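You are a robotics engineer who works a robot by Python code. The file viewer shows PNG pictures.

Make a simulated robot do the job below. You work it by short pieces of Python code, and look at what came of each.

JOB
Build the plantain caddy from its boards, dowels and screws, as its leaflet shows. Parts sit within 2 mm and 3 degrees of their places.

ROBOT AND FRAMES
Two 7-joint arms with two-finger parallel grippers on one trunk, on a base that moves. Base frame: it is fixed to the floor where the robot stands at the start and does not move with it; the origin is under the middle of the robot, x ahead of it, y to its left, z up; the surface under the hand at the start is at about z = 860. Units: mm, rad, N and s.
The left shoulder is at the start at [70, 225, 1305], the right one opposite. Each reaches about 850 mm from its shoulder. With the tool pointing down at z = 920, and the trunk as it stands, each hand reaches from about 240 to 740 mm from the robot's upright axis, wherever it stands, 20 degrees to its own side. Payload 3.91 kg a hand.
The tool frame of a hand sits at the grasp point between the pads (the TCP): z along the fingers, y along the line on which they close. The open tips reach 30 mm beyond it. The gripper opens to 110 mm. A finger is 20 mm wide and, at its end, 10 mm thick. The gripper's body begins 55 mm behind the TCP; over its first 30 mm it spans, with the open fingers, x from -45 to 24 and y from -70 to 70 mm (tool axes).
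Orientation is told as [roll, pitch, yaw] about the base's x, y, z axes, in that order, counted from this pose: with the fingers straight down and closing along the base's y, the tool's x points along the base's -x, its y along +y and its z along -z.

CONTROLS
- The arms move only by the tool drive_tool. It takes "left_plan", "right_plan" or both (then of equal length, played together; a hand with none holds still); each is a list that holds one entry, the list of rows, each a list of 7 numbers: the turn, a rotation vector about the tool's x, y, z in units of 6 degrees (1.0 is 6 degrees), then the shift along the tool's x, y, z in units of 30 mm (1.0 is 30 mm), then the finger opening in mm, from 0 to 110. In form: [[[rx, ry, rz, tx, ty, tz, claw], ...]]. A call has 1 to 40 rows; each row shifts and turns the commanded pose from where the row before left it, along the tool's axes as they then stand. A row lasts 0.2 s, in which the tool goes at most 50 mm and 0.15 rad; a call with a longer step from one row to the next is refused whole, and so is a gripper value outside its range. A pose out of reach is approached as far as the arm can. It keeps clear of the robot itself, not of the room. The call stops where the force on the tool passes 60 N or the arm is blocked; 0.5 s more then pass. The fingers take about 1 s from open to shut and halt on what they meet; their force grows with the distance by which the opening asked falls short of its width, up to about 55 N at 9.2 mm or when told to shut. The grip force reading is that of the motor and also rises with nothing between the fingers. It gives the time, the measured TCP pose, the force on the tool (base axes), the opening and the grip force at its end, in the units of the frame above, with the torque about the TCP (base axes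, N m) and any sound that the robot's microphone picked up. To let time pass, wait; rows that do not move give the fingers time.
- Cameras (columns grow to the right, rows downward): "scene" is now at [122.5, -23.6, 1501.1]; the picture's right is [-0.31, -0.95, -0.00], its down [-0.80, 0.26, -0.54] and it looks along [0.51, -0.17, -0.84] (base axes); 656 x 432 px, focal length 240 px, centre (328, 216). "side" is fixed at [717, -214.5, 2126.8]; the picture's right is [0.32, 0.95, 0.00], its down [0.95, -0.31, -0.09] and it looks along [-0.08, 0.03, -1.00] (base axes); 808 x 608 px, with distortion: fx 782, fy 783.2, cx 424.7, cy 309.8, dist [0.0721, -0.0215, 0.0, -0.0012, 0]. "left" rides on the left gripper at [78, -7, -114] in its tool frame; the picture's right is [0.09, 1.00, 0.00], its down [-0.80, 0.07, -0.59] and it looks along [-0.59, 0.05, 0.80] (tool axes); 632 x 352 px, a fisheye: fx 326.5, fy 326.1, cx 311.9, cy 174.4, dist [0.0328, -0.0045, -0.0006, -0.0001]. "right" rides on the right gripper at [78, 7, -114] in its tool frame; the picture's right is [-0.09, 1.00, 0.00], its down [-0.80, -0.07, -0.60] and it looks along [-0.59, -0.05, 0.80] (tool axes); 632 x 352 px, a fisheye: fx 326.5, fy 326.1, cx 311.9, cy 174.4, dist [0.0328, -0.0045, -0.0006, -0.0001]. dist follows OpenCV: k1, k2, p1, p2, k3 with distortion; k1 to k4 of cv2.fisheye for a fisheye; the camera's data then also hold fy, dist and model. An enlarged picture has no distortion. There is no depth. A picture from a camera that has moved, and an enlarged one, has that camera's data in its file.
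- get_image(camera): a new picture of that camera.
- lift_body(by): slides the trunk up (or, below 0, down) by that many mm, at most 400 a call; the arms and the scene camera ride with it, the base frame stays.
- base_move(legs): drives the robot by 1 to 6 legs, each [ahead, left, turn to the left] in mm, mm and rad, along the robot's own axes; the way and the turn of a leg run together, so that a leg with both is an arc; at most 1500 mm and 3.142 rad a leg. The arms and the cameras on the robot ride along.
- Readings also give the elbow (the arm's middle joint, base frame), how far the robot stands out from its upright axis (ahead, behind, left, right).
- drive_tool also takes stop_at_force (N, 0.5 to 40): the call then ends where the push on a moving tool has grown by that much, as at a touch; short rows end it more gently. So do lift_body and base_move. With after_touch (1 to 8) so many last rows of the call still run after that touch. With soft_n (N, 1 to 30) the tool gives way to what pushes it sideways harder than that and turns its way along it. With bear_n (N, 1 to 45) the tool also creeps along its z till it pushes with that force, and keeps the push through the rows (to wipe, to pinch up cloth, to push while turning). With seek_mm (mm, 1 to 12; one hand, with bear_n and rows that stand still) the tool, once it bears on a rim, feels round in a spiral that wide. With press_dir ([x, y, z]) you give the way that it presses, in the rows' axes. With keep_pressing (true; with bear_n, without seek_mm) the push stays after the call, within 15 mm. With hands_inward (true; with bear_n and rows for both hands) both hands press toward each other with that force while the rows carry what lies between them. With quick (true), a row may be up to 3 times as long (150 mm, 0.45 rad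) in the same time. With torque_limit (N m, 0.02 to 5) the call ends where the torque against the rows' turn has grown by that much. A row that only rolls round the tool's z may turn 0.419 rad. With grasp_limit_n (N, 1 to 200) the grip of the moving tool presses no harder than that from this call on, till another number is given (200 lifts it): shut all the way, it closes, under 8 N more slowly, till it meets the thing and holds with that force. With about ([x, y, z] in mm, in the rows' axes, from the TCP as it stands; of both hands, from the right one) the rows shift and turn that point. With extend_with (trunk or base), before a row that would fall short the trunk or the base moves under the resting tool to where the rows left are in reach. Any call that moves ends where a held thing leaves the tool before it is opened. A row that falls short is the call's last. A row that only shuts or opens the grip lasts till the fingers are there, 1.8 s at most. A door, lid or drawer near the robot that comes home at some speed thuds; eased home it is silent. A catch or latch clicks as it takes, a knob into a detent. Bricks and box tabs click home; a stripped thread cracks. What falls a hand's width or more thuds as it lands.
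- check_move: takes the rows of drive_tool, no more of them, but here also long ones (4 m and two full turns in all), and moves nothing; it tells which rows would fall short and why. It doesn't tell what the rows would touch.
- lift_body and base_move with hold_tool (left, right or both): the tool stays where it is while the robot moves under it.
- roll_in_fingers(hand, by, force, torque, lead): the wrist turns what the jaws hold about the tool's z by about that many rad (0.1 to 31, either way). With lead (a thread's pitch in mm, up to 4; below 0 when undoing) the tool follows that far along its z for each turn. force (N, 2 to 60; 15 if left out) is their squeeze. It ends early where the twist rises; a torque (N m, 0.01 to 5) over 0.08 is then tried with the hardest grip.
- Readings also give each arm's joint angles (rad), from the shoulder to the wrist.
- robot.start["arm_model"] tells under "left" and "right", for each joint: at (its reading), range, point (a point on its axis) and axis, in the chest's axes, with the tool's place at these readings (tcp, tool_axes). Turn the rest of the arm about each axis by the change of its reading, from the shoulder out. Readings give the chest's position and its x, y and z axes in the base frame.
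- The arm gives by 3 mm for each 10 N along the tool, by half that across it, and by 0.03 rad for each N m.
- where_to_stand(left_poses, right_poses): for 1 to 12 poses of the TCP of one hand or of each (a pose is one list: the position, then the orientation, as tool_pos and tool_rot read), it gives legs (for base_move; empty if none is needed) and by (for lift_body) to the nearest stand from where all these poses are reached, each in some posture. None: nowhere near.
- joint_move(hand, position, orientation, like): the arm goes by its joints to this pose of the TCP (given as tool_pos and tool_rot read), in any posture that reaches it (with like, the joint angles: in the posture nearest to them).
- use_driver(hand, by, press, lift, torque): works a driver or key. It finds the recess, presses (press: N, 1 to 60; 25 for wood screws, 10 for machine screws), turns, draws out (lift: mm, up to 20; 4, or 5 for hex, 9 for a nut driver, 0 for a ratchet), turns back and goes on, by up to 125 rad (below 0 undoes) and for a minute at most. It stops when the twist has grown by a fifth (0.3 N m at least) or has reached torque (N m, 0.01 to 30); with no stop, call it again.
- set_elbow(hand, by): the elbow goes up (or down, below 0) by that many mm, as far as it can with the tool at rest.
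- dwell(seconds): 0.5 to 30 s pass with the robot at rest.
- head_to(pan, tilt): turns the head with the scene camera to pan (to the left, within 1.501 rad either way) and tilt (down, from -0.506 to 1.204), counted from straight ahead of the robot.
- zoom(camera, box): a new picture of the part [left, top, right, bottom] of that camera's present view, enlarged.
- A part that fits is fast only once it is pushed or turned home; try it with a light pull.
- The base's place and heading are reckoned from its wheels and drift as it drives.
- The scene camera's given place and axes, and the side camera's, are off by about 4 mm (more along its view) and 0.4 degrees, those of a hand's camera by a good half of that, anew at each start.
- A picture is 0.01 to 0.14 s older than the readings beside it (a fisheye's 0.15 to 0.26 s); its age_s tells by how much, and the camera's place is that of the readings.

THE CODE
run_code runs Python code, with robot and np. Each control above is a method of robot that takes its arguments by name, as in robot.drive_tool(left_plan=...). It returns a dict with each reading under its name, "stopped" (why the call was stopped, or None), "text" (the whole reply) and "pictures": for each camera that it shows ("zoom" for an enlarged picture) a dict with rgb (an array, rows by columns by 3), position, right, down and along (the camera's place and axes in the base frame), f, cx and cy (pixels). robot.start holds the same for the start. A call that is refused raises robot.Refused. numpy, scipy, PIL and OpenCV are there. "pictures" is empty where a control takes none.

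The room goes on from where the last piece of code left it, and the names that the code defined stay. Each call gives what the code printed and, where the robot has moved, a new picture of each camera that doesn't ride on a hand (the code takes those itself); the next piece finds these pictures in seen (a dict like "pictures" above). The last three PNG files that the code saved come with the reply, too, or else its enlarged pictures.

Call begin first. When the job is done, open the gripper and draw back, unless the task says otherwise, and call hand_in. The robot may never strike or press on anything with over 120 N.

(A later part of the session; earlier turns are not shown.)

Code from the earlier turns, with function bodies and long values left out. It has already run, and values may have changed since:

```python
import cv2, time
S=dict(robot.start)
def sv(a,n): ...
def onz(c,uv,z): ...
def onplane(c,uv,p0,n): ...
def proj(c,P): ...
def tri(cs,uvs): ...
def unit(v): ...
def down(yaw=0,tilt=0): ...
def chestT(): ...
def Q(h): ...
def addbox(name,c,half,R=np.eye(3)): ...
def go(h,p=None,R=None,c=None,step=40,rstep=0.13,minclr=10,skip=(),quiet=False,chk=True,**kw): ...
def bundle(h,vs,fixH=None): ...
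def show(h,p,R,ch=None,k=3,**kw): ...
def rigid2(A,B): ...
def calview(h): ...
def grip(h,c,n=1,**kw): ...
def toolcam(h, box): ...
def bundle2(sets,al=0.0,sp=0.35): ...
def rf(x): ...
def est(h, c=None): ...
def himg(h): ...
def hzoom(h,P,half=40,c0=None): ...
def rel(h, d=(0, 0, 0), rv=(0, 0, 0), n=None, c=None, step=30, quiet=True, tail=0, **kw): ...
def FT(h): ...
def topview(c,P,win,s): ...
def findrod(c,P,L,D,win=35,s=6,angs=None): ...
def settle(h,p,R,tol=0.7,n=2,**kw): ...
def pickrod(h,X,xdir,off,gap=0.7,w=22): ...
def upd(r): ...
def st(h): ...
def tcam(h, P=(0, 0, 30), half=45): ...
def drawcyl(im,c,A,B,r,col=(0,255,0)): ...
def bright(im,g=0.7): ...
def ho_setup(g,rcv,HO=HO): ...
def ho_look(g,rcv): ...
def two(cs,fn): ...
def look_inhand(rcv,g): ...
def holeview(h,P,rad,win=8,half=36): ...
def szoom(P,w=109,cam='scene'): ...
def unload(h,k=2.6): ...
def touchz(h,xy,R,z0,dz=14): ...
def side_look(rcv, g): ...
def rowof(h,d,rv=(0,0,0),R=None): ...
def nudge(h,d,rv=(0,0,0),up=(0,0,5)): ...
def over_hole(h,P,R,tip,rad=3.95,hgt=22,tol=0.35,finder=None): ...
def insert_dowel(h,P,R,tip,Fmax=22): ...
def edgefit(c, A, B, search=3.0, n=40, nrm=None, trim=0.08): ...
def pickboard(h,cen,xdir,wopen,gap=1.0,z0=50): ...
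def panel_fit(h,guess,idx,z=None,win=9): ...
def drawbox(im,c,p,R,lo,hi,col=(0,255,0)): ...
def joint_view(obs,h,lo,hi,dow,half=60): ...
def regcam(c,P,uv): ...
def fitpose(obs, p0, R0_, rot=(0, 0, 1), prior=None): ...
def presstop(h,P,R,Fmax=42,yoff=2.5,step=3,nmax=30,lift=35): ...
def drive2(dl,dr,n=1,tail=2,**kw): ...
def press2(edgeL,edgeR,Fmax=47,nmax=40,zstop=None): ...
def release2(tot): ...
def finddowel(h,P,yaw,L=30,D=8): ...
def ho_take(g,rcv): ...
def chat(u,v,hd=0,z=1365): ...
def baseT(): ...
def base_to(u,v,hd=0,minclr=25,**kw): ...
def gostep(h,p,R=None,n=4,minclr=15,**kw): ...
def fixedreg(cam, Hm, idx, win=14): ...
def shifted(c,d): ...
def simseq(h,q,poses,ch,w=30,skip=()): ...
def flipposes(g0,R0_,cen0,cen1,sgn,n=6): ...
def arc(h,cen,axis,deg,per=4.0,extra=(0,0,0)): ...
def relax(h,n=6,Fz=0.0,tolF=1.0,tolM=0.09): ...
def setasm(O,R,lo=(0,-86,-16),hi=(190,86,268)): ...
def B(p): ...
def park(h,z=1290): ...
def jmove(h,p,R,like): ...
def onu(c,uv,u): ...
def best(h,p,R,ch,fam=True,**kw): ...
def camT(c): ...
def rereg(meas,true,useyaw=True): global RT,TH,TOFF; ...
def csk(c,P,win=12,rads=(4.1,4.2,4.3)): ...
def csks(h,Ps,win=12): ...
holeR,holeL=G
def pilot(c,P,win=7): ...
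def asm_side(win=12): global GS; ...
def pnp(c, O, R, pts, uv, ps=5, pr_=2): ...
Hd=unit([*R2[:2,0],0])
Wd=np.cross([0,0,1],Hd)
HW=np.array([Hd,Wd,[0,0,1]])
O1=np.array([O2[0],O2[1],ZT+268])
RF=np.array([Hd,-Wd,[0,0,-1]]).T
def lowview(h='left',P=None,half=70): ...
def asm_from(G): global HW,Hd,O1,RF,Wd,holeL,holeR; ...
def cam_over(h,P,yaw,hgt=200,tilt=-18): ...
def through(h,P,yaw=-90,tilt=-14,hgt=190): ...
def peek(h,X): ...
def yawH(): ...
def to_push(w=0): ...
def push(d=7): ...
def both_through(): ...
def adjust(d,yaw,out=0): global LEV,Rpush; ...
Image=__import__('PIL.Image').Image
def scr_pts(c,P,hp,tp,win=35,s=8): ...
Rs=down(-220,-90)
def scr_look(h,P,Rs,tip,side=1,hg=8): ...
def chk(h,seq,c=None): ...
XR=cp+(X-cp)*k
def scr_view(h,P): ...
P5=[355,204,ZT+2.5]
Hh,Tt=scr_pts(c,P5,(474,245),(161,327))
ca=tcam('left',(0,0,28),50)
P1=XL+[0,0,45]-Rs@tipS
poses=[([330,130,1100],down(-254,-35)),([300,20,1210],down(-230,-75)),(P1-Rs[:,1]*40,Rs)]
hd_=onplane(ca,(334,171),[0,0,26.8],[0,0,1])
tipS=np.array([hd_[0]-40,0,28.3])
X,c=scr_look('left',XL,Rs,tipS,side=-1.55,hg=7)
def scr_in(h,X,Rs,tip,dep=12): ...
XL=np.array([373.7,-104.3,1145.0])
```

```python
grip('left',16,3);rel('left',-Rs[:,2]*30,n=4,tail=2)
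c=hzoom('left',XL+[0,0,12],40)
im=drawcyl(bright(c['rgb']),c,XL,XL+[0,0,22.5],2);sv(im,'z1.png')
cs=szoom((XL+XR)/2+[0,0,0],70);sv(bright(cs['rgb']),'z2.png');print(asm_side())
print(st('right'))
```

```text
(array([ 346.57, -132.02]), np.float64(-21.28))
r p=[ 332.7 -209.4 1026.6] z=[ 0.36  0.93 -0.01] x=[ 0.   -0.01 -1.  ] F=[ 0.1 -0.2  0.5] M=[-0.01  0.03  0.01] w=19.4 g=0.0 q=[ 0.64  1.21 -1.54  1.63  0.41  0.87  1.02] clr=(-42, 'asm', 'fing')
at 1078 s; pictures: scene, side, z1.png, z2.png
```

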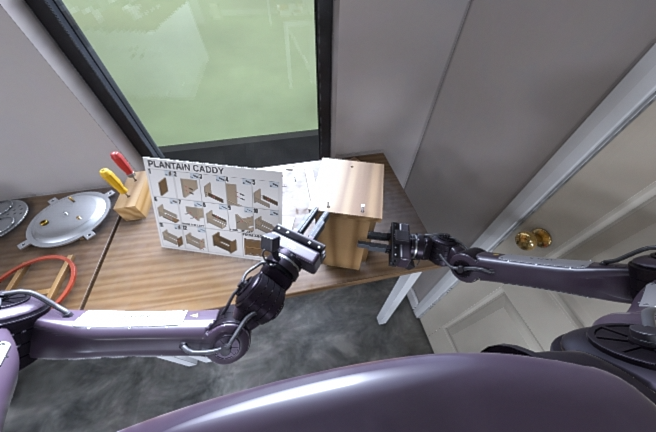

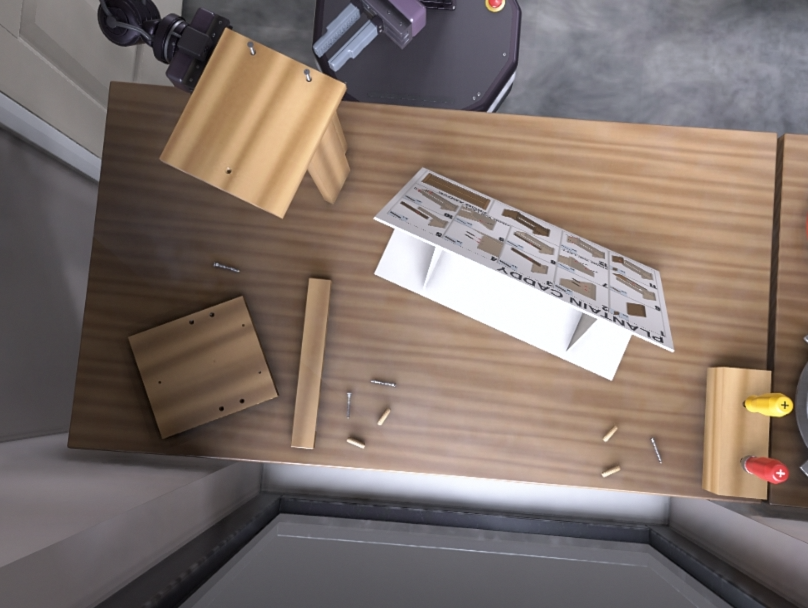

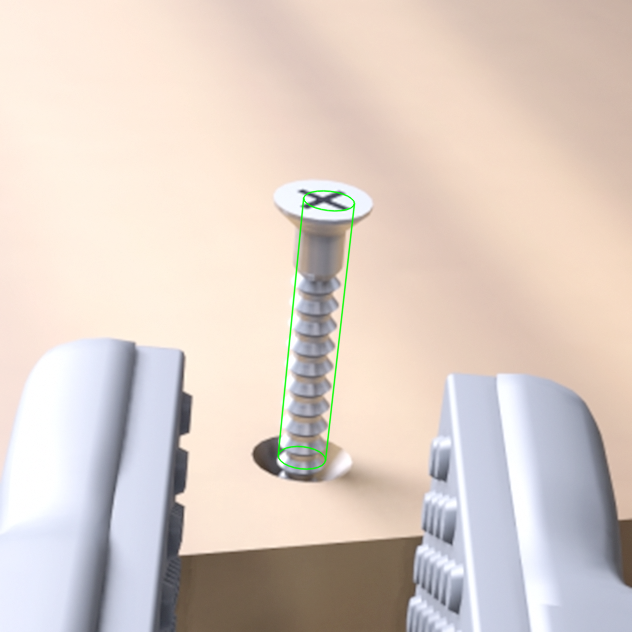

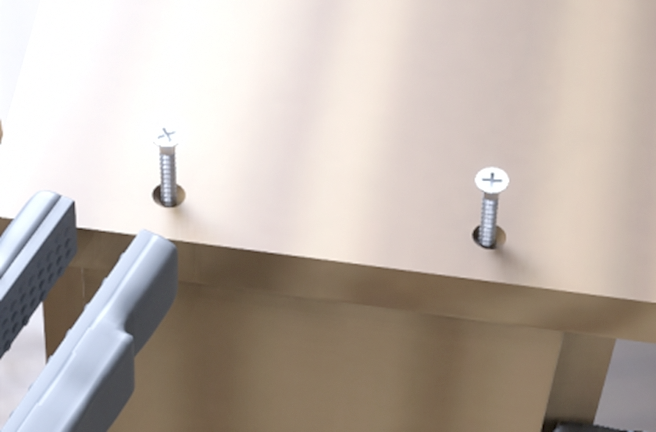

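```python
rel('left',[-25,40,40],n=3)
pB,RB=est('right');print(pB,RB,HW@(pB-O1))
rel('right',-RB[:,2]*45,n=15,tail=2)
pB2,RB2=est('right');print(HW@(pB2-O1),asm_side())
cref=tcam('right',(0,0,58),70);sv(bright(cref['rgb']),'z1.png')
cw=hzoom('right',O1+13*Hd-61.5*Wd+[0,0,-150],110);im=bright(cw['rgb'])
drawbox(im,cw,O1,RF,[5,-61.5,0],[21,61.5,268]);drawbox(im,cw,O1,RF,[39,65,0],[103,81,268],(255,0,0));sv(im,'z2.png')
```

```text
[ 332.87 -208.76 1026.94] [[-0.   -0.93  0.36]
 [-0.01  0.36  0.93]
 [-1.   -0.   -0.01]] [  11.09  -72.88 -101.16]
[  11.62 -117.48  -99.65] (array([ 346.58, -132.02]), np.float64(-21.31))
at 1083 s; pictures: scene, side, z1.png, z2.png
```

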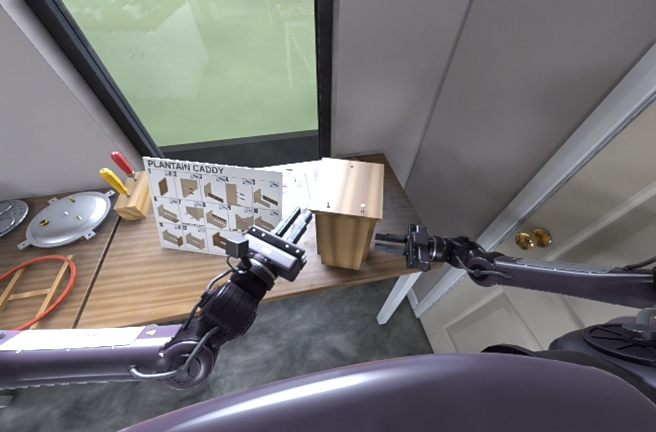

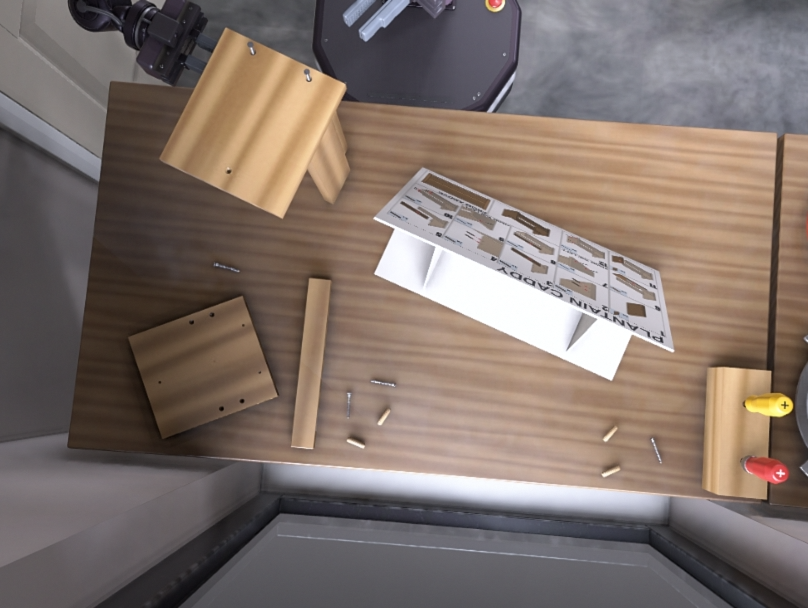

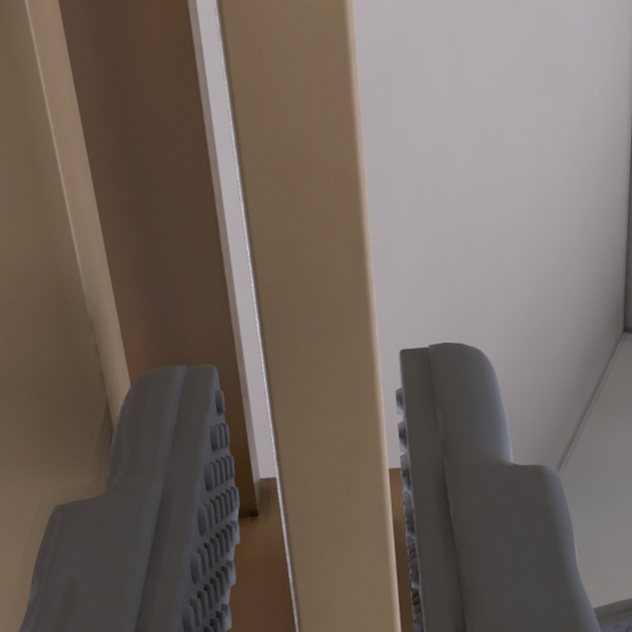

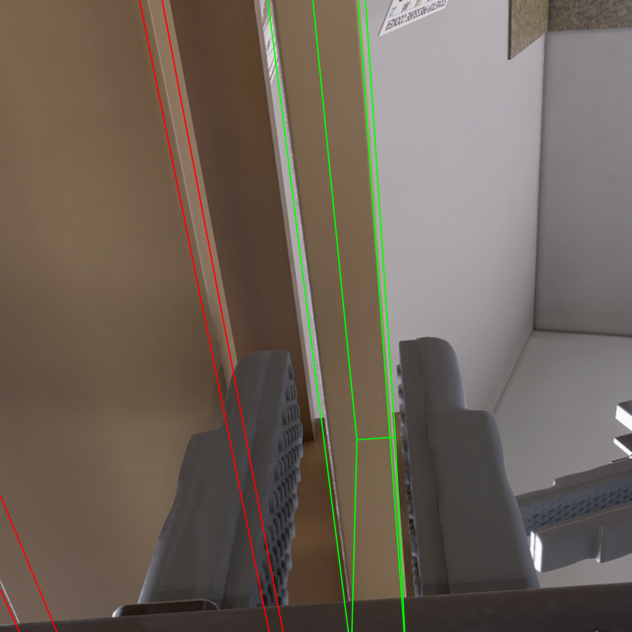

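```python
print(chestT()[0],S['trunk travel left (down, up)'])
for bs in[(20,10,-25),(0,0,-25),(-20,0,-15),(-40,0,-20),(0,-10,-10)]:
    ch=chat(*bs,1445);print('base',bs)
    for yw in(-90,-150):
        for P in(holeR,holeL,O1+165*Hd):
            print('   L',yw,best('left',[P[0],P[1],1345],down(yw),ch))
    print('   R',best('right',pB,RB,ch,skip=('asm',)),best('right',pB2-RB[:,2]*20,RB,ch,skip=('asm',)))
Image.new('RGB',(8,8)).save('z0.png')
```

```text
[-107.8   -12.21 1371.5 ] [-866.0, 74.0]
base (20, 10, -25)
   L -90 (np.float64(0.31), array([ 2.39,  0.13, -1.88,  1.83, -1.16,  0.74,  2.17]), (171, 'asm', 'fing'))
   L -90 (np.float64(0.28), array([ 2.44,  0.38, -1.92,  2.04, -1.19,  0.71,  2.09]), (171, 'asm', 'fing'))
   L -90 (np.float64(0.25), array([ 2.29,  0.04, -2.17,  1.33, -1.22,  0.83,  1.66]), (171, 'asm', 'fing'))
   L -150 None
   L -150 (np.float64(0.29), array([ 2.44,  0.37, -1.93,  2.04, -1.18,  0.72,  1.04]), (171, 'asm', 'fing'))
   L -150 None
   R (np.float64(0.93), array([ 0.7 ,  0.85, -1.64,  1.43, -0.03,  1.03,  0.63]), (63, 'table', 'cam')) (np.float64(0.85), array([ 0.61,  0.93, -1.42,  1.36, -0.37,  1.16,  0.39]), (70, 'table', 'cam'))
base (0, 0, -25)
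   L -90 (np.float64(0.31), array([ 2.4 ,  0.16, -1.92,  1.83, -1.15,  0.74,  2.11]), (171, 'asm', 'fing'))
   L -90 (np.float64(0.26), array([ 2.44,  0.41, -1.97,  2.02, -1.21,  0.71,  2.01]), (171, 'asm', 'fing'))
   L -90 (np.float64(0.23), array([ 2.28,  0.05, -2.2 ,  1.3 , -1.23,  0.84,  1.59]), (171, 'asm', 'fing'))
   L -150 (np.float64(0.34), array([ 2.42,  0.16, -1.94,  1.83, -1.13,  0.75,  1.08]), (171, 'asm', 'fing'))
   L -150 (np.float64(0.27), array([ 2.45,  0.41, -1.97,  2.02, -1.2 ,  0.71,  0.97]), (171, 'asm', 'fing'))
   L -150 (np.float64(0.24), array([ 2.28,  0.05, -2.2 ,  1.3 , -1.23,  0.84,  0.55]), (171, 'asm', 'fing'))
   R (np.float64(0.69), array([ 0.84,  0.77, -1.87,  1.37,  0.29,  1.  ,  0.87]), (63, 'table', 'cam')) (np.float64(0.88), array([ 0.57,  0.85, -1.28,  1.3 , -0.59,  1.12,  0.26]), (65, 'knob', 'fore'))
base (-20, 0, -15)
   L -90 (np.float64(0.11), array([ 2.24, -0.02, -1.77,  1.57, -1.36,  0.67,  1.85]), (171, 'asm', 'fing'))
   L -90 None
   L -90 (np.float64(0.12), array([ 2.23, -0.29, -2.32,  0.94, -1.18,  1.05,  1.45]), (171, 'asm', 'fing'))
   L -150 (np.float64(0.34), array([ 2.38, -0.04, -1.92,  1.62, -1.13,  0.8 ,  0.91]), (171, 'asm', 'fing'))
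   L -150 (np.float64(0.32), array([ 2.41,  0.19, -1.98,  1.81, -1.15,  0.75,  0.82]), (171, 'asm', 'fing'))
   L -150 (np.float64(0.12), array([ 2.23, -0.28, -2.32,  0.95, -1.18,  1.05,  0.41]), (171, 'asm', 'fing'))
   R (np.float64(1.01), array([ 0.58,  0.94, -1.52,  1.44,  0.1 ,  1.  ,  0.7 ]), (63, 'table', 'cam')) (np.float64(0.88), array([ 0.65,  1.03, -1.67,  1.39,  0.32,  1.13,  0.86]), (70, 'table', 'cam'))
base (-40, 0, -20)
   L -90 None
   L -90 (np.float64(0.27), array([ 2.41,  0.29, -2.02,  1.83, -1.19,  0.72,  1.84]), (171, 'asm', 'fing'))
   L -90 (np.float64(0.23), array([ 2.21, -0.17, -2.33,  0.97, -1.23,  1.  ,  1.41]), (171, 'asm', 'fing'))
   L -150 (np.float64(0.32), array([ 2.38,  0.06, -1.98,  1.65, -1.15,  0.78,  0.9 ]), (171, 'asm', 'fing'))
   L -150 (np.float64(0.28), array([ 2.41,  0.29, -2.02,  1.83, -1.19,  0.73,  0.8 ]), (171, 'asm', 'fing'))
   L -150 (np.float64(0.23), array([ 2.21, -0.17, -2.33,  0.97, -1.23,  1.  ,  0.36]), (171, 'asm', 'fing'))
   R (np.float64(0.85), array([ 0.76,  0.79, -1.71,  1.32,  0.21,  1.01,  0.84]), (63, 'table', 'cam')) (np.float64(0.87), array([ 0.59,  0.88, -1.33,  1.27, -0.36,  1.14,  0.44]), (70, 'table', 'cam'))
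base (0, -10, -10)
   L -90 (np.float64(0.3), array([ 2.39, -0.1 , -1.86,  1.63, -1.13,  0.79,  1.96]), (171, 'asm', 'fing'))
   L -90 (np.float64(0.32), array([ 2.4 ,  0.14, -1.91,  1.82, -1.14,  0.75,  1.88]), (171, 'asm', 'fing'))
   L -90 (np.float64(0.05), array([ 2.2 , -0.35, -2.18,  0.88, -1.33,  0.98,  1.33]), (171, 'asm', 'fing'))
   L -150 (np.float64(0.3), array([ 2.39, -0.1 , -1.86,  1.63, -1.12,  0.8 ,  0.92]), (171, 'asm', 'fing'))
   L -150 (np.float64(0.36), array([ 2.43,  0.13, -1.93,  1.82, -1.11,  0.76,  0.85]), (171, 'asm', 'fing'))
   L -150 (np.float64(0.06), array([ 2.27, -0.35, -2.27,  0.98, -1.12,  1.06,  0.46]), (171, 'asm', 'fing'))
   R (np.float64(0.84), array([ 0.61,  1.05, -1.73,  1.53,  0.43,  0.94,  0.84]), (63, 'table', 'cam')) (np.float64(0.9), array([ 0.42,  1.15, -1.48,  1.5 ,  0.29,  1.1 ,  0.77]), (66, 'wall', 'upper'))
at 1083 s; pictures: z0.png
```

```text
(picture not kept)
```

```python
rel('right',-RB[:,2]*30,n=2)
posesR=[([215,-290,1060],RB),([220,-270,1260],RB)]
print(simseq('right',Q('right'),posesR,chestT(),w=20),chk('right',posesR))
posesL=[([290,120,1250],down(-215,-60)),([300,250,1250],down(-180,-10))]
print(simseq('left',Q('left'),posesL,chestT(),w=20),chk('left',posesL))
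ch=chat(150,370,0,1445)
for yw in(-90,-150,-180):
    for P in([834,572,1020],[834,572,1220],[734,572,1020]): print(yw,best('left',P,down(yw),ch,skip=('red','yellow')))
Image.new('RGB',(8,8)).save('z0.png')
```

```text
(array([ 0.57,  2.07, -1.35,  2.29,  0.65,  0.97,  1.38]), np.float64(0.0), (43, 'asm', 'fing'), np.float64(0.22)) (9, 'every row is in reach')
(array([ 2.55,  1.06, -2.19,  2.19, -1.45,  0.36, -0.52]), np.float64(0.152), (90, 'asm', 'fing'), np.float64(0.02)) (14, 'left hand would fall short: row 2, 3, 4, 5, 6, 7, 8, 9, 10, 11, 12, 13, 14 (row 2: joint 4 at its end (1 is at the shoulder); short by 19.0 mm and 0.07 rad; another posture of the arm reaches the last pose; with extend_with the robot looks for a place from whi')
-90 None
-90 None
-90 (np.float64(0.18), array([ 1.29,  0.41, -1.63,  0.9 , -1.28, -0.09,  0.49]), (60, 'block', 'fing'))
-150 None
-150 None
-150 (np.float64(0.29), array([ 1.41,  0.39, -1.89,  0.96, -1.17,  0.09, -0.43]), (60, 'block', 'fing'))
-180 None
-180 None
-180 (np.float64(0.3), array([ 1.41,  0.39, -1.89,  0.96, -1.17,  0.09, -0.96]), (60, 'block', 'fing'))
at 1084 s; pictures: scene, side, z0.png
```

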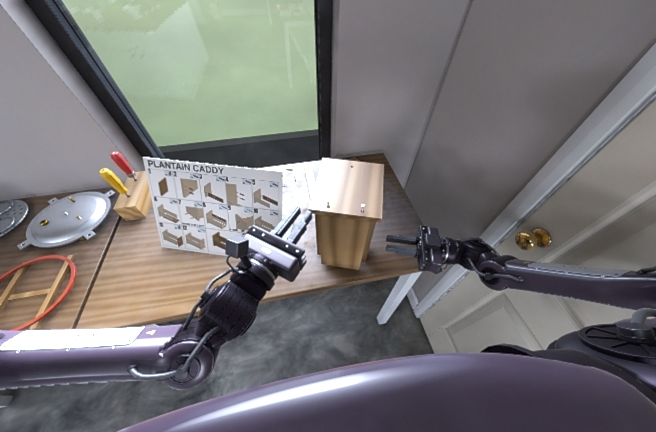

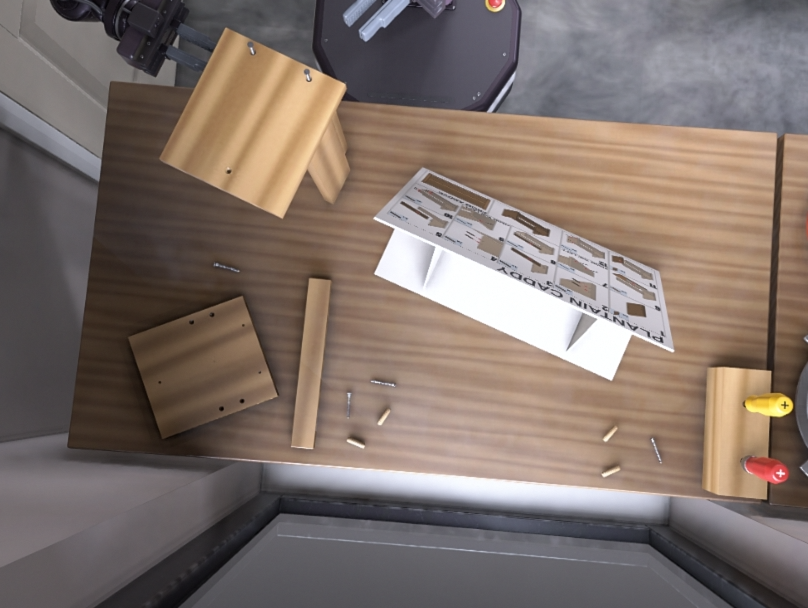

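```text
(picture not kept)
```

```python
cs=camT(seen['scene']);print(S['stands out'])
for uv in[(213,352),(205,361),(183,362),(383,323)]: print(uv,onz(cs,uv,0))
for bs in[(150,330,-20),(120,330,-25),(170,300,-15),(100,330,-35),(160,280,-20),(100,400,-30)]:
  for cz in(1300,1365):
    ch=chat(*bs,cz);print(bs,cz,[(lambda b:None if b is None else (float(b[0]),b[2]))(best('left',P,down(-150),ch,skip=('red','yellow'))) for P in([834,572,1020],[834,572,1180],[734,572,1020])])
c=szoom([780,572,1000],60);sv(bright(c['rgb']),'z1.png')
c=szoom([780,572,1000],120,'side');sv(bright(c['rgb']),'z2.png')
```

```text
[452.0, 265.0, 510.0, 571.0]
(213, 352) [390.96 571.47   0.  ]
(205, 361) [353.83 612.09   0.  ]
(183, 362) [374.62 733.     0.  ]
(383, 323) [ 336.04 -442.2     0.  ]
(150, 330, -20) 1300 [(0.12, (-5, 'back', 'cam')), None, (0.08, (60, 'block', 'fing'))]
(150, 330, -20) 1365 [(0.19, (-5, 'back', 'cam')), (0.02, (-5, 'back', 'cam')), (0.19, (60, 'block', 'fing'))]
(120, 330, -25) 1300 [(0.11, (-5, 'back', 'cam')), None, (0.06, (60, 'block', 'fing'))]
(120, 330, -25) 1365 [None, (0.02, (-5, 'back', 'cam')), (0.17, (60, 'block', 'fing'))]
(170, 300, -15) 1300 [(0.13, (-5, 'back', 'cam')), (0.02, (-5, 'back', 'cam')), (0.1, (60, 'block', 'fing'))]
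(170, 300, -15) 1365 [(0.18, (-5, 'back', 'cam')), (0.04, (-5, 'back', 'cam')), (0.19, (60, 'block', 'fing'))]
(100, 330, -35) 1300 [(0.06, (-5, 'back', 'cam')), None, None]
(100, 330, -35) 1365 [(0.18, (-5, 'back', 'cam')), None, (0.14, (60, 'block', 'fing'))]
(160, 280, -20) 1300 [(0.11, (-5, 'back', 'cam')), None, (0.04, (60, 'block', 'fing'))]
(160, 280, -20) 1365 [(0.16, (-5, 'back', 'cam')), (0.02, (-5, 'back', 'cam')), (0.17, (60, 'block', 'fing'))]
(100, 400, -30) 1300 [(0.11, (-5, 'back', 'cam')), None, (0.06, (60, 'block', 'fing'))]
(100, 400, -30) 1365 [(0.18, (-5, 'back', 'cam')), (0.02, (-5, 'back', 'cam')), (0.19, (60, 'block', 'fing'))]
at 1084 s; pictures: z1.png, z2.png
```

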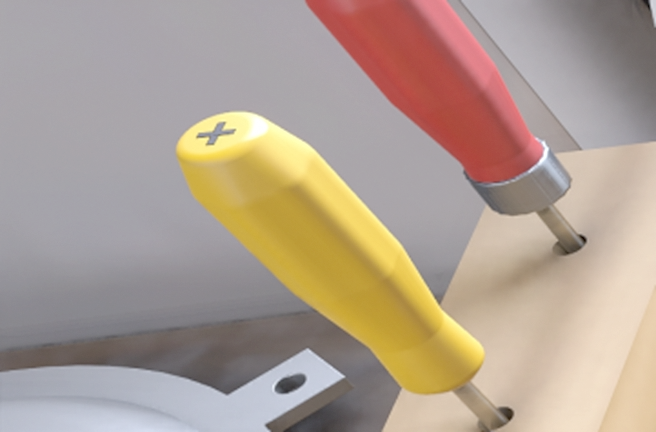

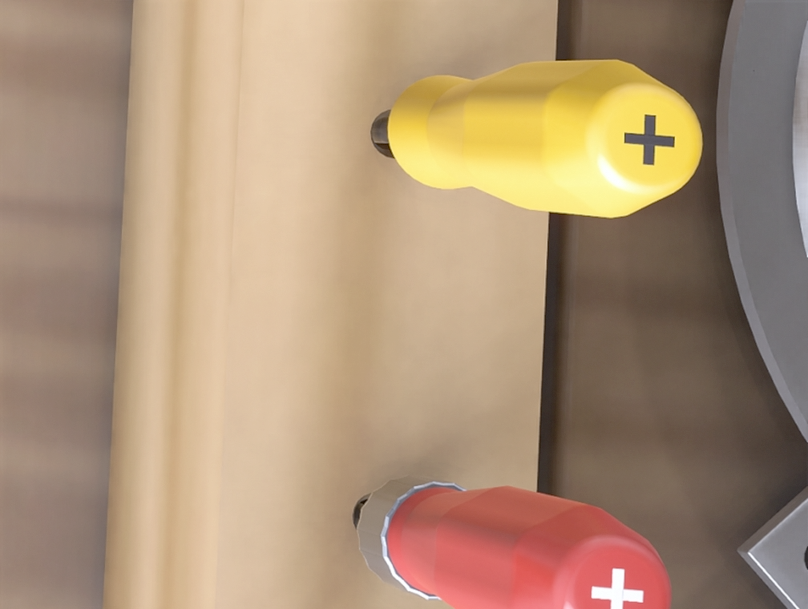

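```python
for p,R in posesR: go('right',p,R,quiet=True)
print(st('right'))
for ps in([([380,60,1230],down(-215,-70)),([400,200,1230],down(-180,-10))],[([340,60,1200],down(-230,-70)),([370,200,1200],down(-200,-10))]):
    print(simseq('left',Q('left'),ps,chestT(),w=20),chk('left',ps))
for bs in[(120,300,0),(120,300,-10),(100,300,-15),(130,280,-10),(100,330,0)]:
  for cz in(1365,1445):
    ch=chat(*bs,cz);print(bs,cz,[(lambda b:None if b is None else (float(b[0]),b[2]))(best('left',P,down(-90),ch,skip=('red','yellow'))) for P in([734,572,1010],[734,572,1180])])
Image.new('RGB',(8,8)).save('z0.png')
```

```text
r p=[ 219.8 -272.8 1261. ] z=[ 0.36  0.93 -0.01] x=[-0.   -0.01 -1.  ] F=[-0.1  0.4  0.4] M=[0.03 0.   0.  ] w=19.4 g=0.1 q=[ 0.61  2.11 -1.37  2.31  0.65  0.98  1.4 ] clr=(77, 'wall', 'upper')
(array([ 2.19,  0.77, -1.99,  1.79, -1.41,  0.29, -0.57]), np.float64(0.0), (75, 'asm', 'fing'), np.float64(0.06)) (13, 'every row is in reach')
(array([ 2.07,  0.9 , -1.88,  1.93, -1.41,  0.21, -0.89]), np.float64(0.0), (75, 'asm', 'fing'), np.float64(0.05)) (13, 'every row is in reach')
(120, 300, 0) 1365 [(0.19, (50, 'block', 'fing')), (0.12, (114, 'back', 'body'))]
(120, 300, 0) 1445 [(0.15, (50, 'block', 'fing')), (0.17, (114, 'back', 'body'))]
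(120, 300, -10) 1365 [(0.2, (50, 'block', 'fing')), (0.07, (114, 'back', 'body'))]
(120, 300, -10) 1445 [(0.26, (50, 'block', 'fing')), (0.14, (114, 'back', 'body'))]
(100, 300, -15) 1365 [(0.2, (50, 'block', 'fing')), None]
(100, 300, -15) 1445 [(0.34, (50, 'block', 'fing')), (0.12, (114, 'back', 'body'))]
(130, 280, -10) 1365 [(0.2, (50, 'block', 'fing')), (0.06, (114, 'back', 'body'))]
(130, 280, -10) 1445 [(0.26, (50, 'block', 'fing')), (0.13, (114, 'back', 'body'))]
(100, 330, 0) 1365 [(0.22, (50, 'block', 'fing')), (0.12, (114, 'back', 'body'))]
(100, 330, 0) 1445 [(0.32, (50, 'block', 'fing')), (0.16, (114, 'back', 'body'))]
at 1087 s; pictures: scene, side, z0.png
```

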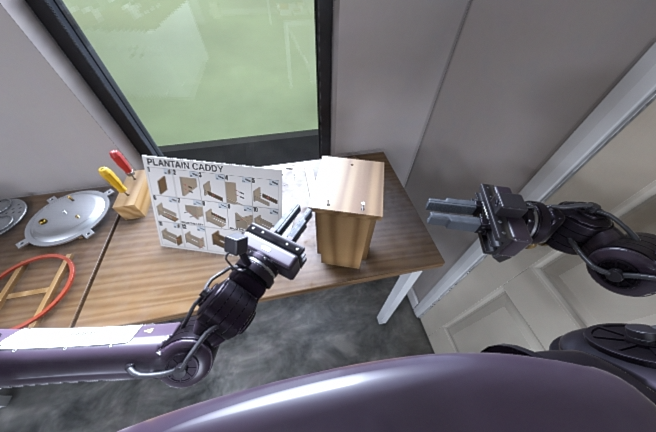

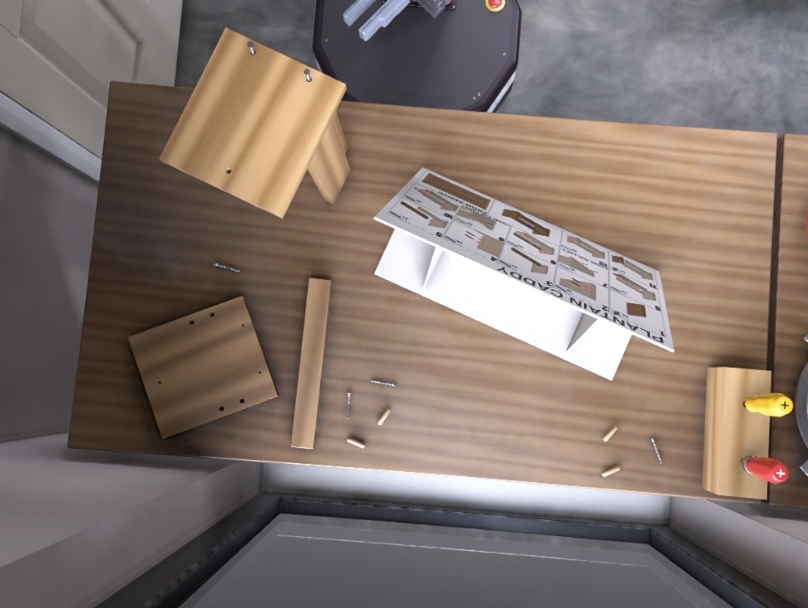

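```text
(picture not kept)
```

```python
setasm(O1,RF,lo=(-2,-86,-42))
for p,R in [([380,60,1230],down(-215,-70)),([400,200,1230],down(-180,-10)),([400,230,1220],down(-110,0))]: go('left',p,R,c=50,quiet=True)
print(st('left'))
upd(robot.lift_body(by=70));print(chestT()[0])
base_to(100,320,0)
print(st('left'));print(st('right'))
c=szoom([760,572,980],110);sv(bright(c['rgb']),'z1.png')
```

```text
l p=[ 399.2  229.1 1219.4] z=[-0.01 -0.   -1.  ] x=[ 0.34  0.94 -0.01] F=[-0.1 -0.1  0.2] M=[-0.01 -0.02  0.02] w=50.4 g=0.1 q=[ 2.29  0.69 -2.23  1.67 -1.36  0.53  0.52] clr=(194, 'leaf', 'fing')
[-105.75  -11.15 1434.4 ]
base [100.3 318.1   0.1] (57, 'asm', 'cam', 'right') None
l p=[ 610.3  566.3 1288.2] z=[-0.01 -0.   -1.  ] x=[ 0.33  0.94 -0.01] F=[ 0.8 -0.3  1.2] M=[ 0.01 -0.03  0.01] w=50.4 g=0.1 q=[ 2.31  0.68 -2.24  1.67 -1.35  0.54  0.52] clr=(218, 'leaf', 'fing')
r p=[ 435.3   62.3 1330.1] z=[ 0.35  0.94 -0.01] x=[-0.   -0.01 -1.  ] F=[-0.1  0.1  0.1] M=[0.01 0.   0.  ] w=19.4 g=0.0 q=[ 0.6   2.11 -1.37  2.32  0.66  0.98  1.4 ] clr=(57, 'asm', 'cam')
at 1098 s; pictures: scene, side, z1.png
```

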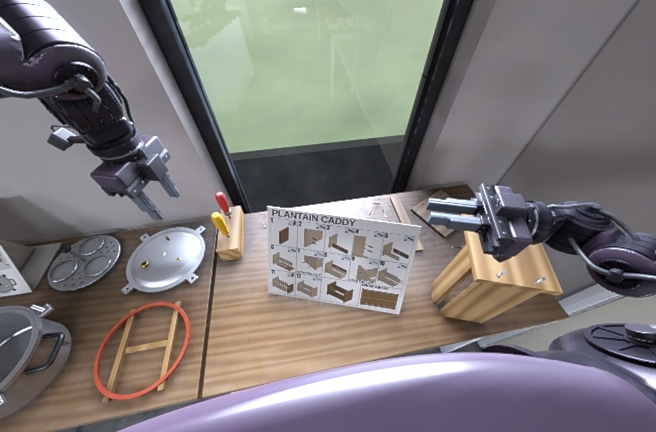

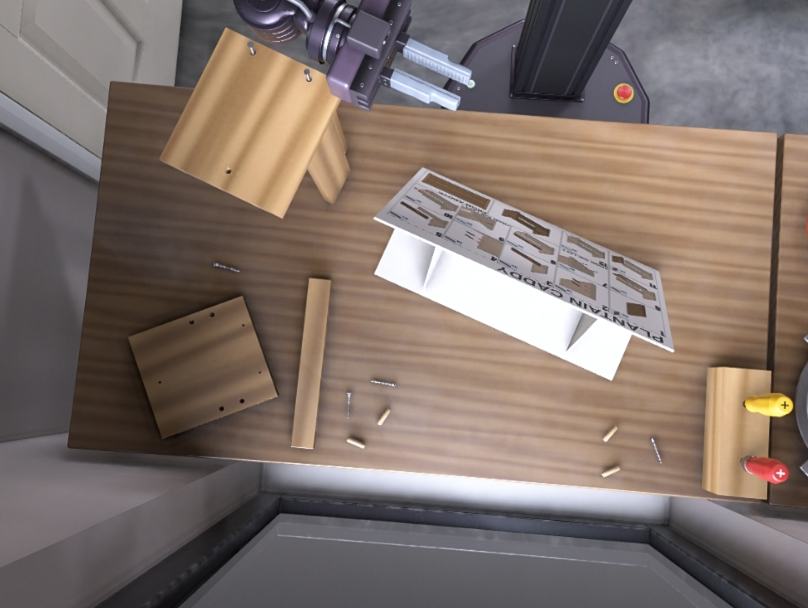

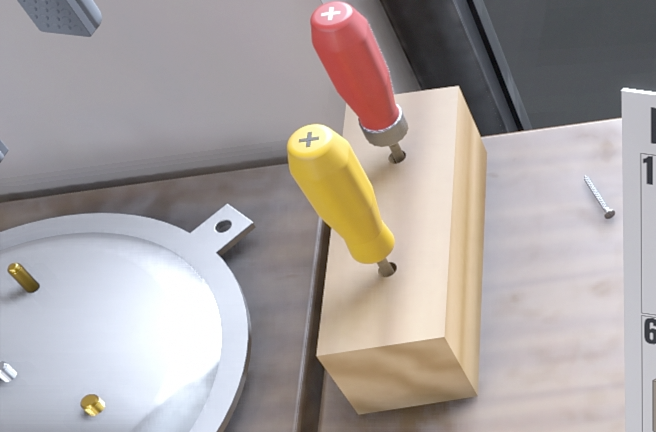

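```python
go('left',[700,572,1130],down(-90),c=70,quiet=True);print(st('left'))
c1=hzoom('left',[734,572,990],70)
go('left',[720,540,1130],down(-10),quiet=True);print(st('left'))
c2=hzoom('left',[734,572,990],70)
sv(np.hstack([c1['rgb'],c2['rgb']]),'z1.png')
```

```text
l p=[ 698.8  570.3 1130.7] z=[ 0.  0. -1.] x=[-0.  1.  0.] F=[-0.8 -0.2 -0.3] M=[-0.04  0.   -0.01] w=70.2 g=0.1 q=[ 1.84  0.49 -2.25  1.21 -1.12  0.41  0.73] clr=(51, 'yellow', 'fing')
l p=[ 720.4  540.1 1128.9] z=[-0.  0. -1.] x=[-0.98  0.18  0.  ] F=[0.5 0.1 0.7] M=[ 0.02  0.04 -0.01] w=70.2 g=0.0 q=[ 1.69  0.4  -2.01  0.99 -1.29  0.3   2.  ] clr=(49, 'yellow', 'fing')
at 1103 s; pictures: scene, side, z1.png
```

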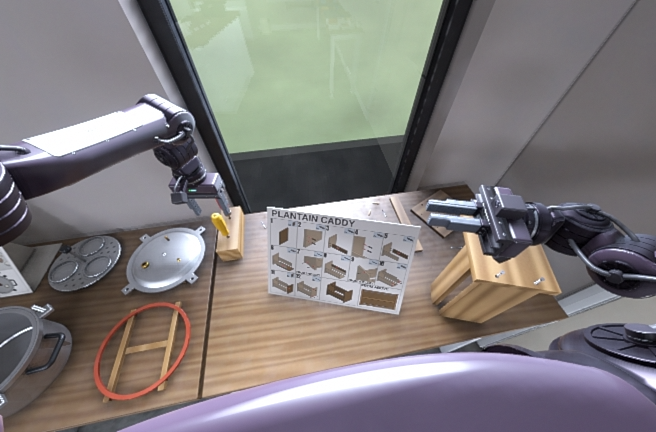

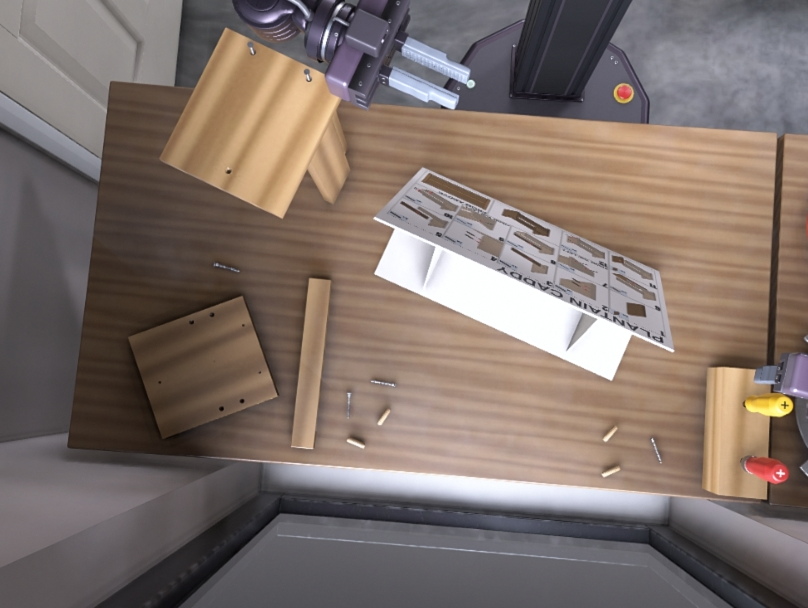

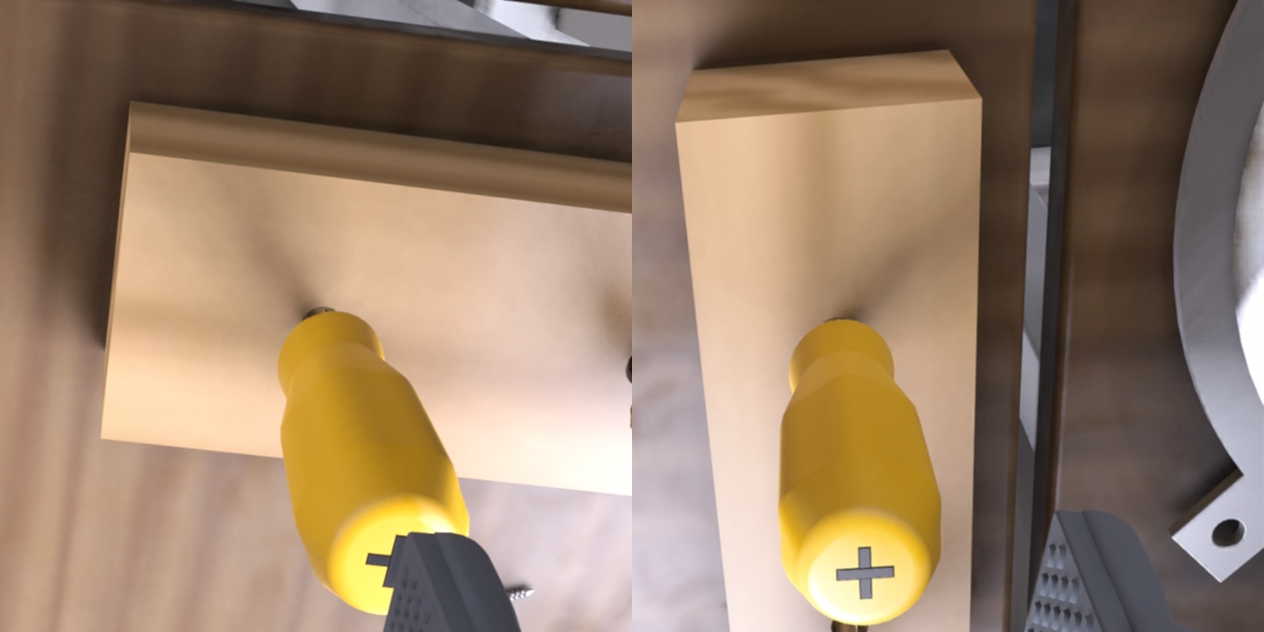

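```python
go('left',[640,560,1080],down(-5,25),quiet=True);print(st('left'))
c3=hzoom('left',[734,572,990],90)
go('left',[640,620,1120],down(-50,20),quiet=True)
go('left',[690,665,1080],down(-75,25),quiet=True);print(st('left'))
c4=hzoom('left',[734,572,990],90)
sv(np.hstack([c3['rgb'],c4['rgb']]),'z1.png')
```

```text
l p=[ 639.6  559.6 1080.9] z=[ 0.42 -0.04 -0.91] x=[-0.9   0.08 -0.42] F=[ 1.  -0.  -0.4] M=[0.01 0.   0.02] w=70.2 g=0.1 q=[ 1.59  0.96 -1.97  1.82 -0.85 -0.37  2.24] clr=(62, 'yellow', 'fing')
l p=[ 688.3  665.5 1079.5] z=[ 0.11 -0.41 -0.91] x=[-0.24  0.88 -0.42] F=[ 0.7  0.3 -0.5] M=[-0.    0.01  0.02] w=70.2 g=0.1 q=[ 1.68  0.85 -2.2   1.13 -0.8   0.64  0.72] clr=(68, 'yellow', 'fing')
at 1108 s; pictures: scene, side, z1.png
```

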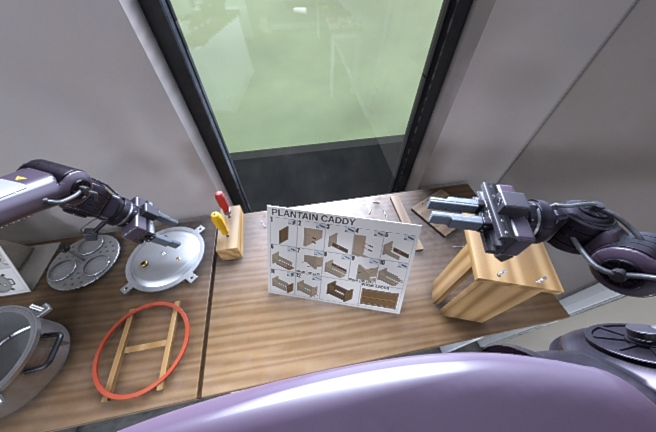

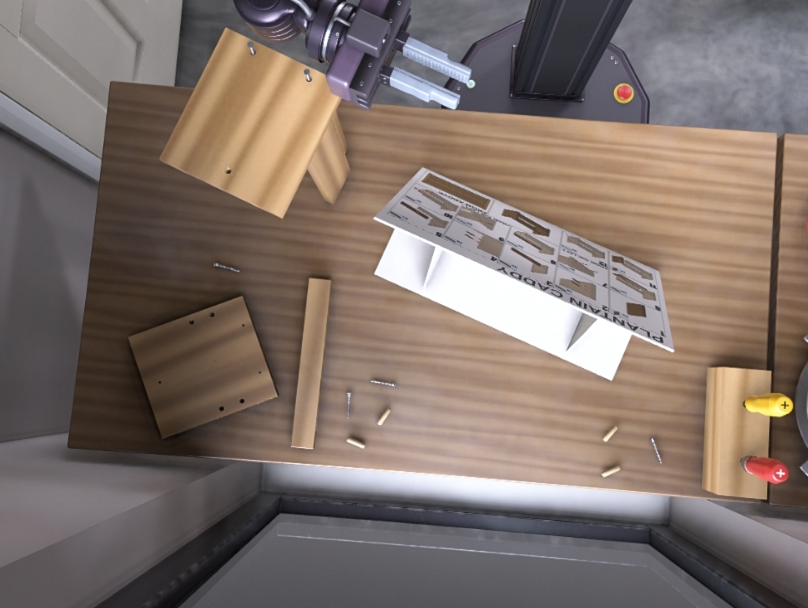

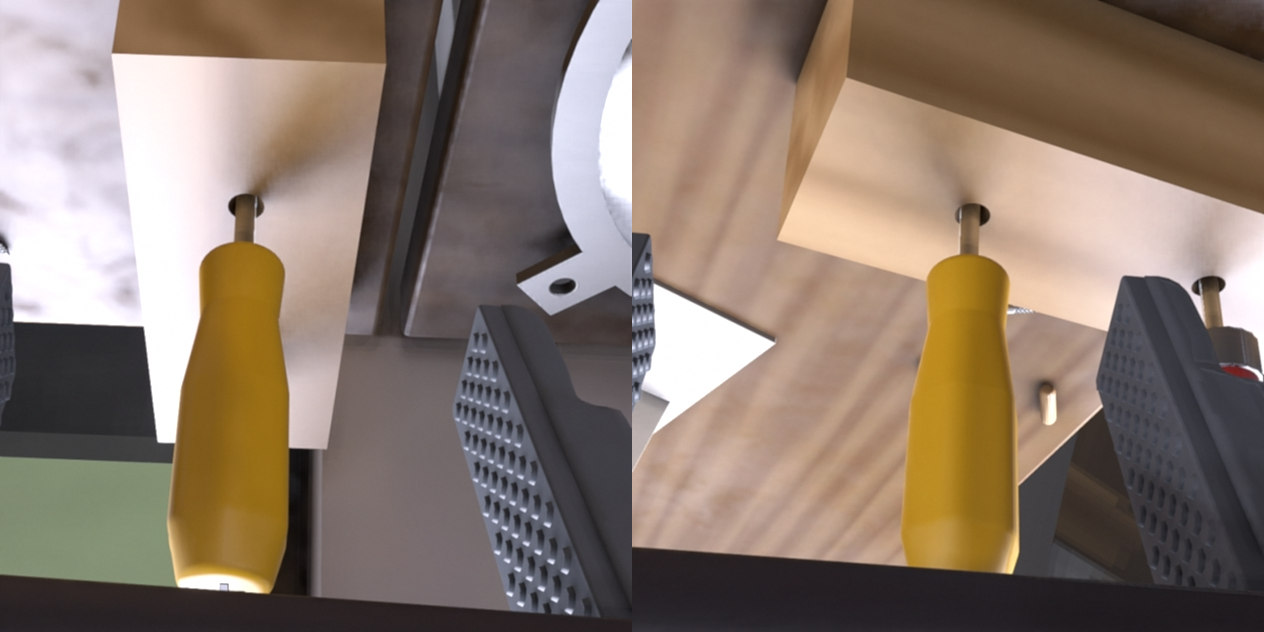

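```python
Xh,e=tri([c3,c4],[(246,206),(340,214)]);print(Xh,e)
Xt,e=tri([c1,c2,c3],[(396,562),(233,573),(224,594)]);print(Xt,e)
ax=unit(Xt-Xh);print(ax)
ims=[]
for c in(c2,c3,c4):
    im=c['rgb'].copy();im=drawcyl(im,c,Xh,Xh+ax*20,3,(255,0,0));im=drawcyl(im,c,Xt-ax*55,Xt-ax*17,14.5);ims.append(im)
sv(np.hstack(ims),'z1.png')
c=szoom((Xh+Xt)/2,70);im=drawcyl(c['rgb'].copy(),c,Xt-ax*55,Xt-ax*17,14.5);sv(im,'z2.png')
```

```text
[750.8  553.99 929.71] [0.54 0.54]
[ 747.3   553.85 1057.49] [0.34 0.49 0.21]
[-0.03 -0.    1.  ]
at 1108 s; pictures: z1.png, z2.png
```

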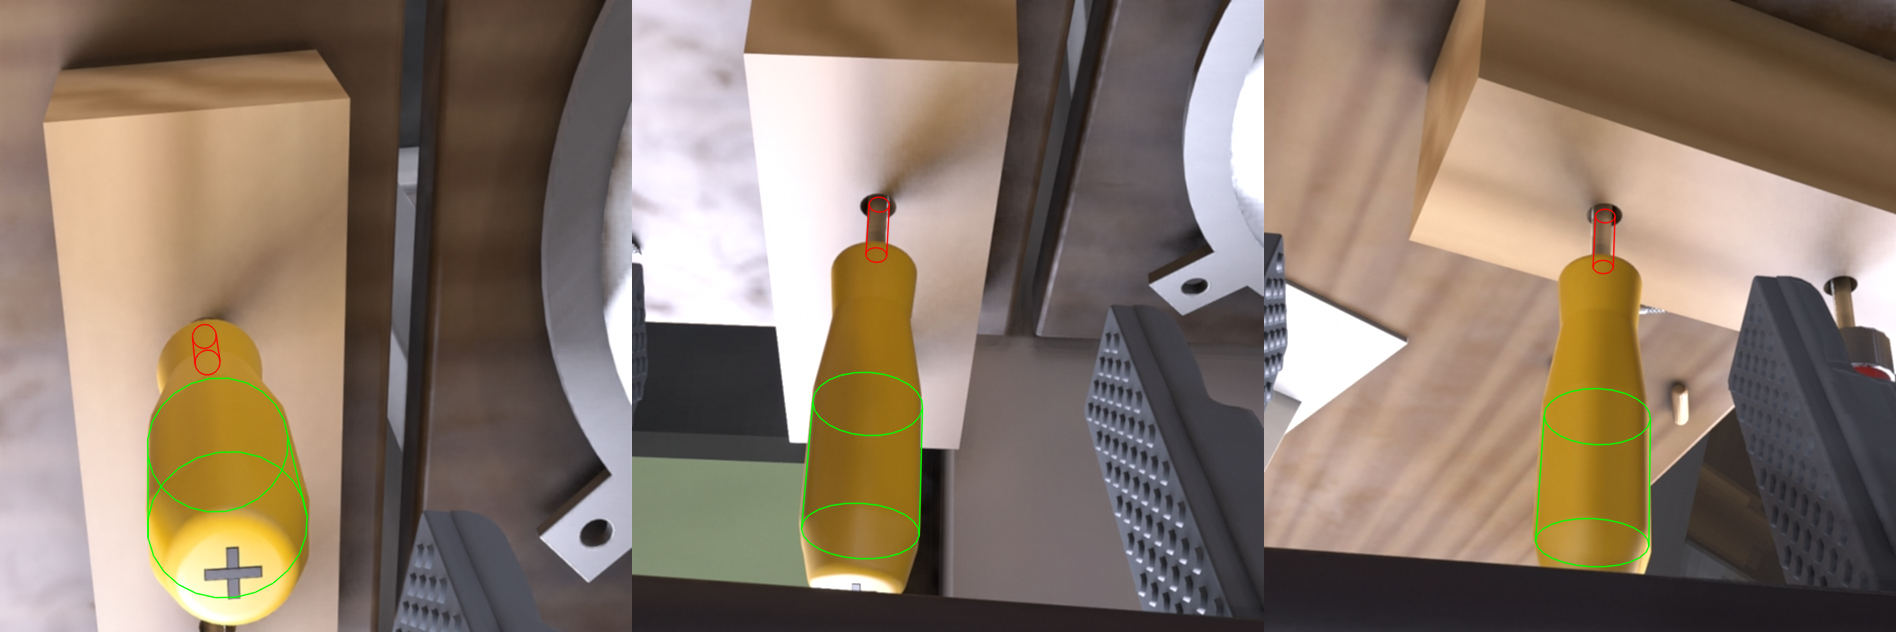

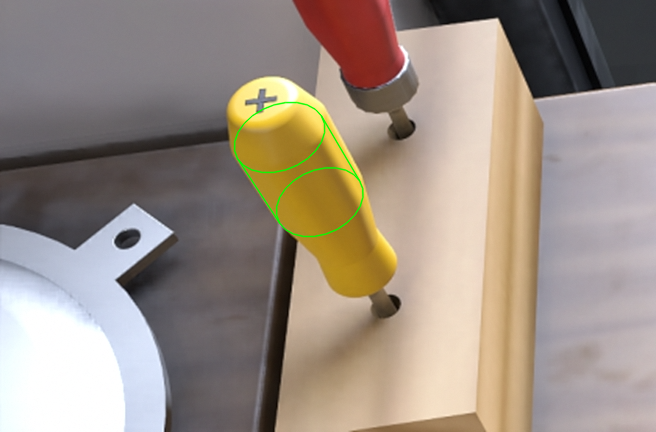

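```python
addbox('yellow',[749,554,993],[15,15,65]);addbox('red',[849,554,993],[16,16,65]);addbox('block',[800,554,895],[100,40,35])
Rd=down(-90);pD=np.array([749.3,554.0,1057.5-36])
go('left',[700,620,1140],down(-85,10),quiet=True)
go('left',pD+[0,0,85],Rd,c=48,quiet=True,skip=('yellow',));settle('left',pD+[0,0,85],Rd)
c=hzoom('left',Xt,50);Xt2=onz(c,proj(c,Xt),Xt[2]);im=c['rgb'].copy();cv2.drawMarker(im,tuple(np.int32(proj(c,Xt))),(255,0,0));sv(im,'z1.png')
print(st('left'))
```

```text
l p=[ 748.4  556.4 1108.2] z=[-0.    0.01 -1.  ] x=[0.   1.   0.01] F=[0.3 0.2 0.7] M=[-0.05  0.03  0.  ] w=48.5 g=0.1 q=[ 1.68  0.26 -2.26  0.78 -1.16  0.53  0.59] clr=(21, 'yellow', 'fing')
at 1113 s; pictures: scene, side, z1.png
```

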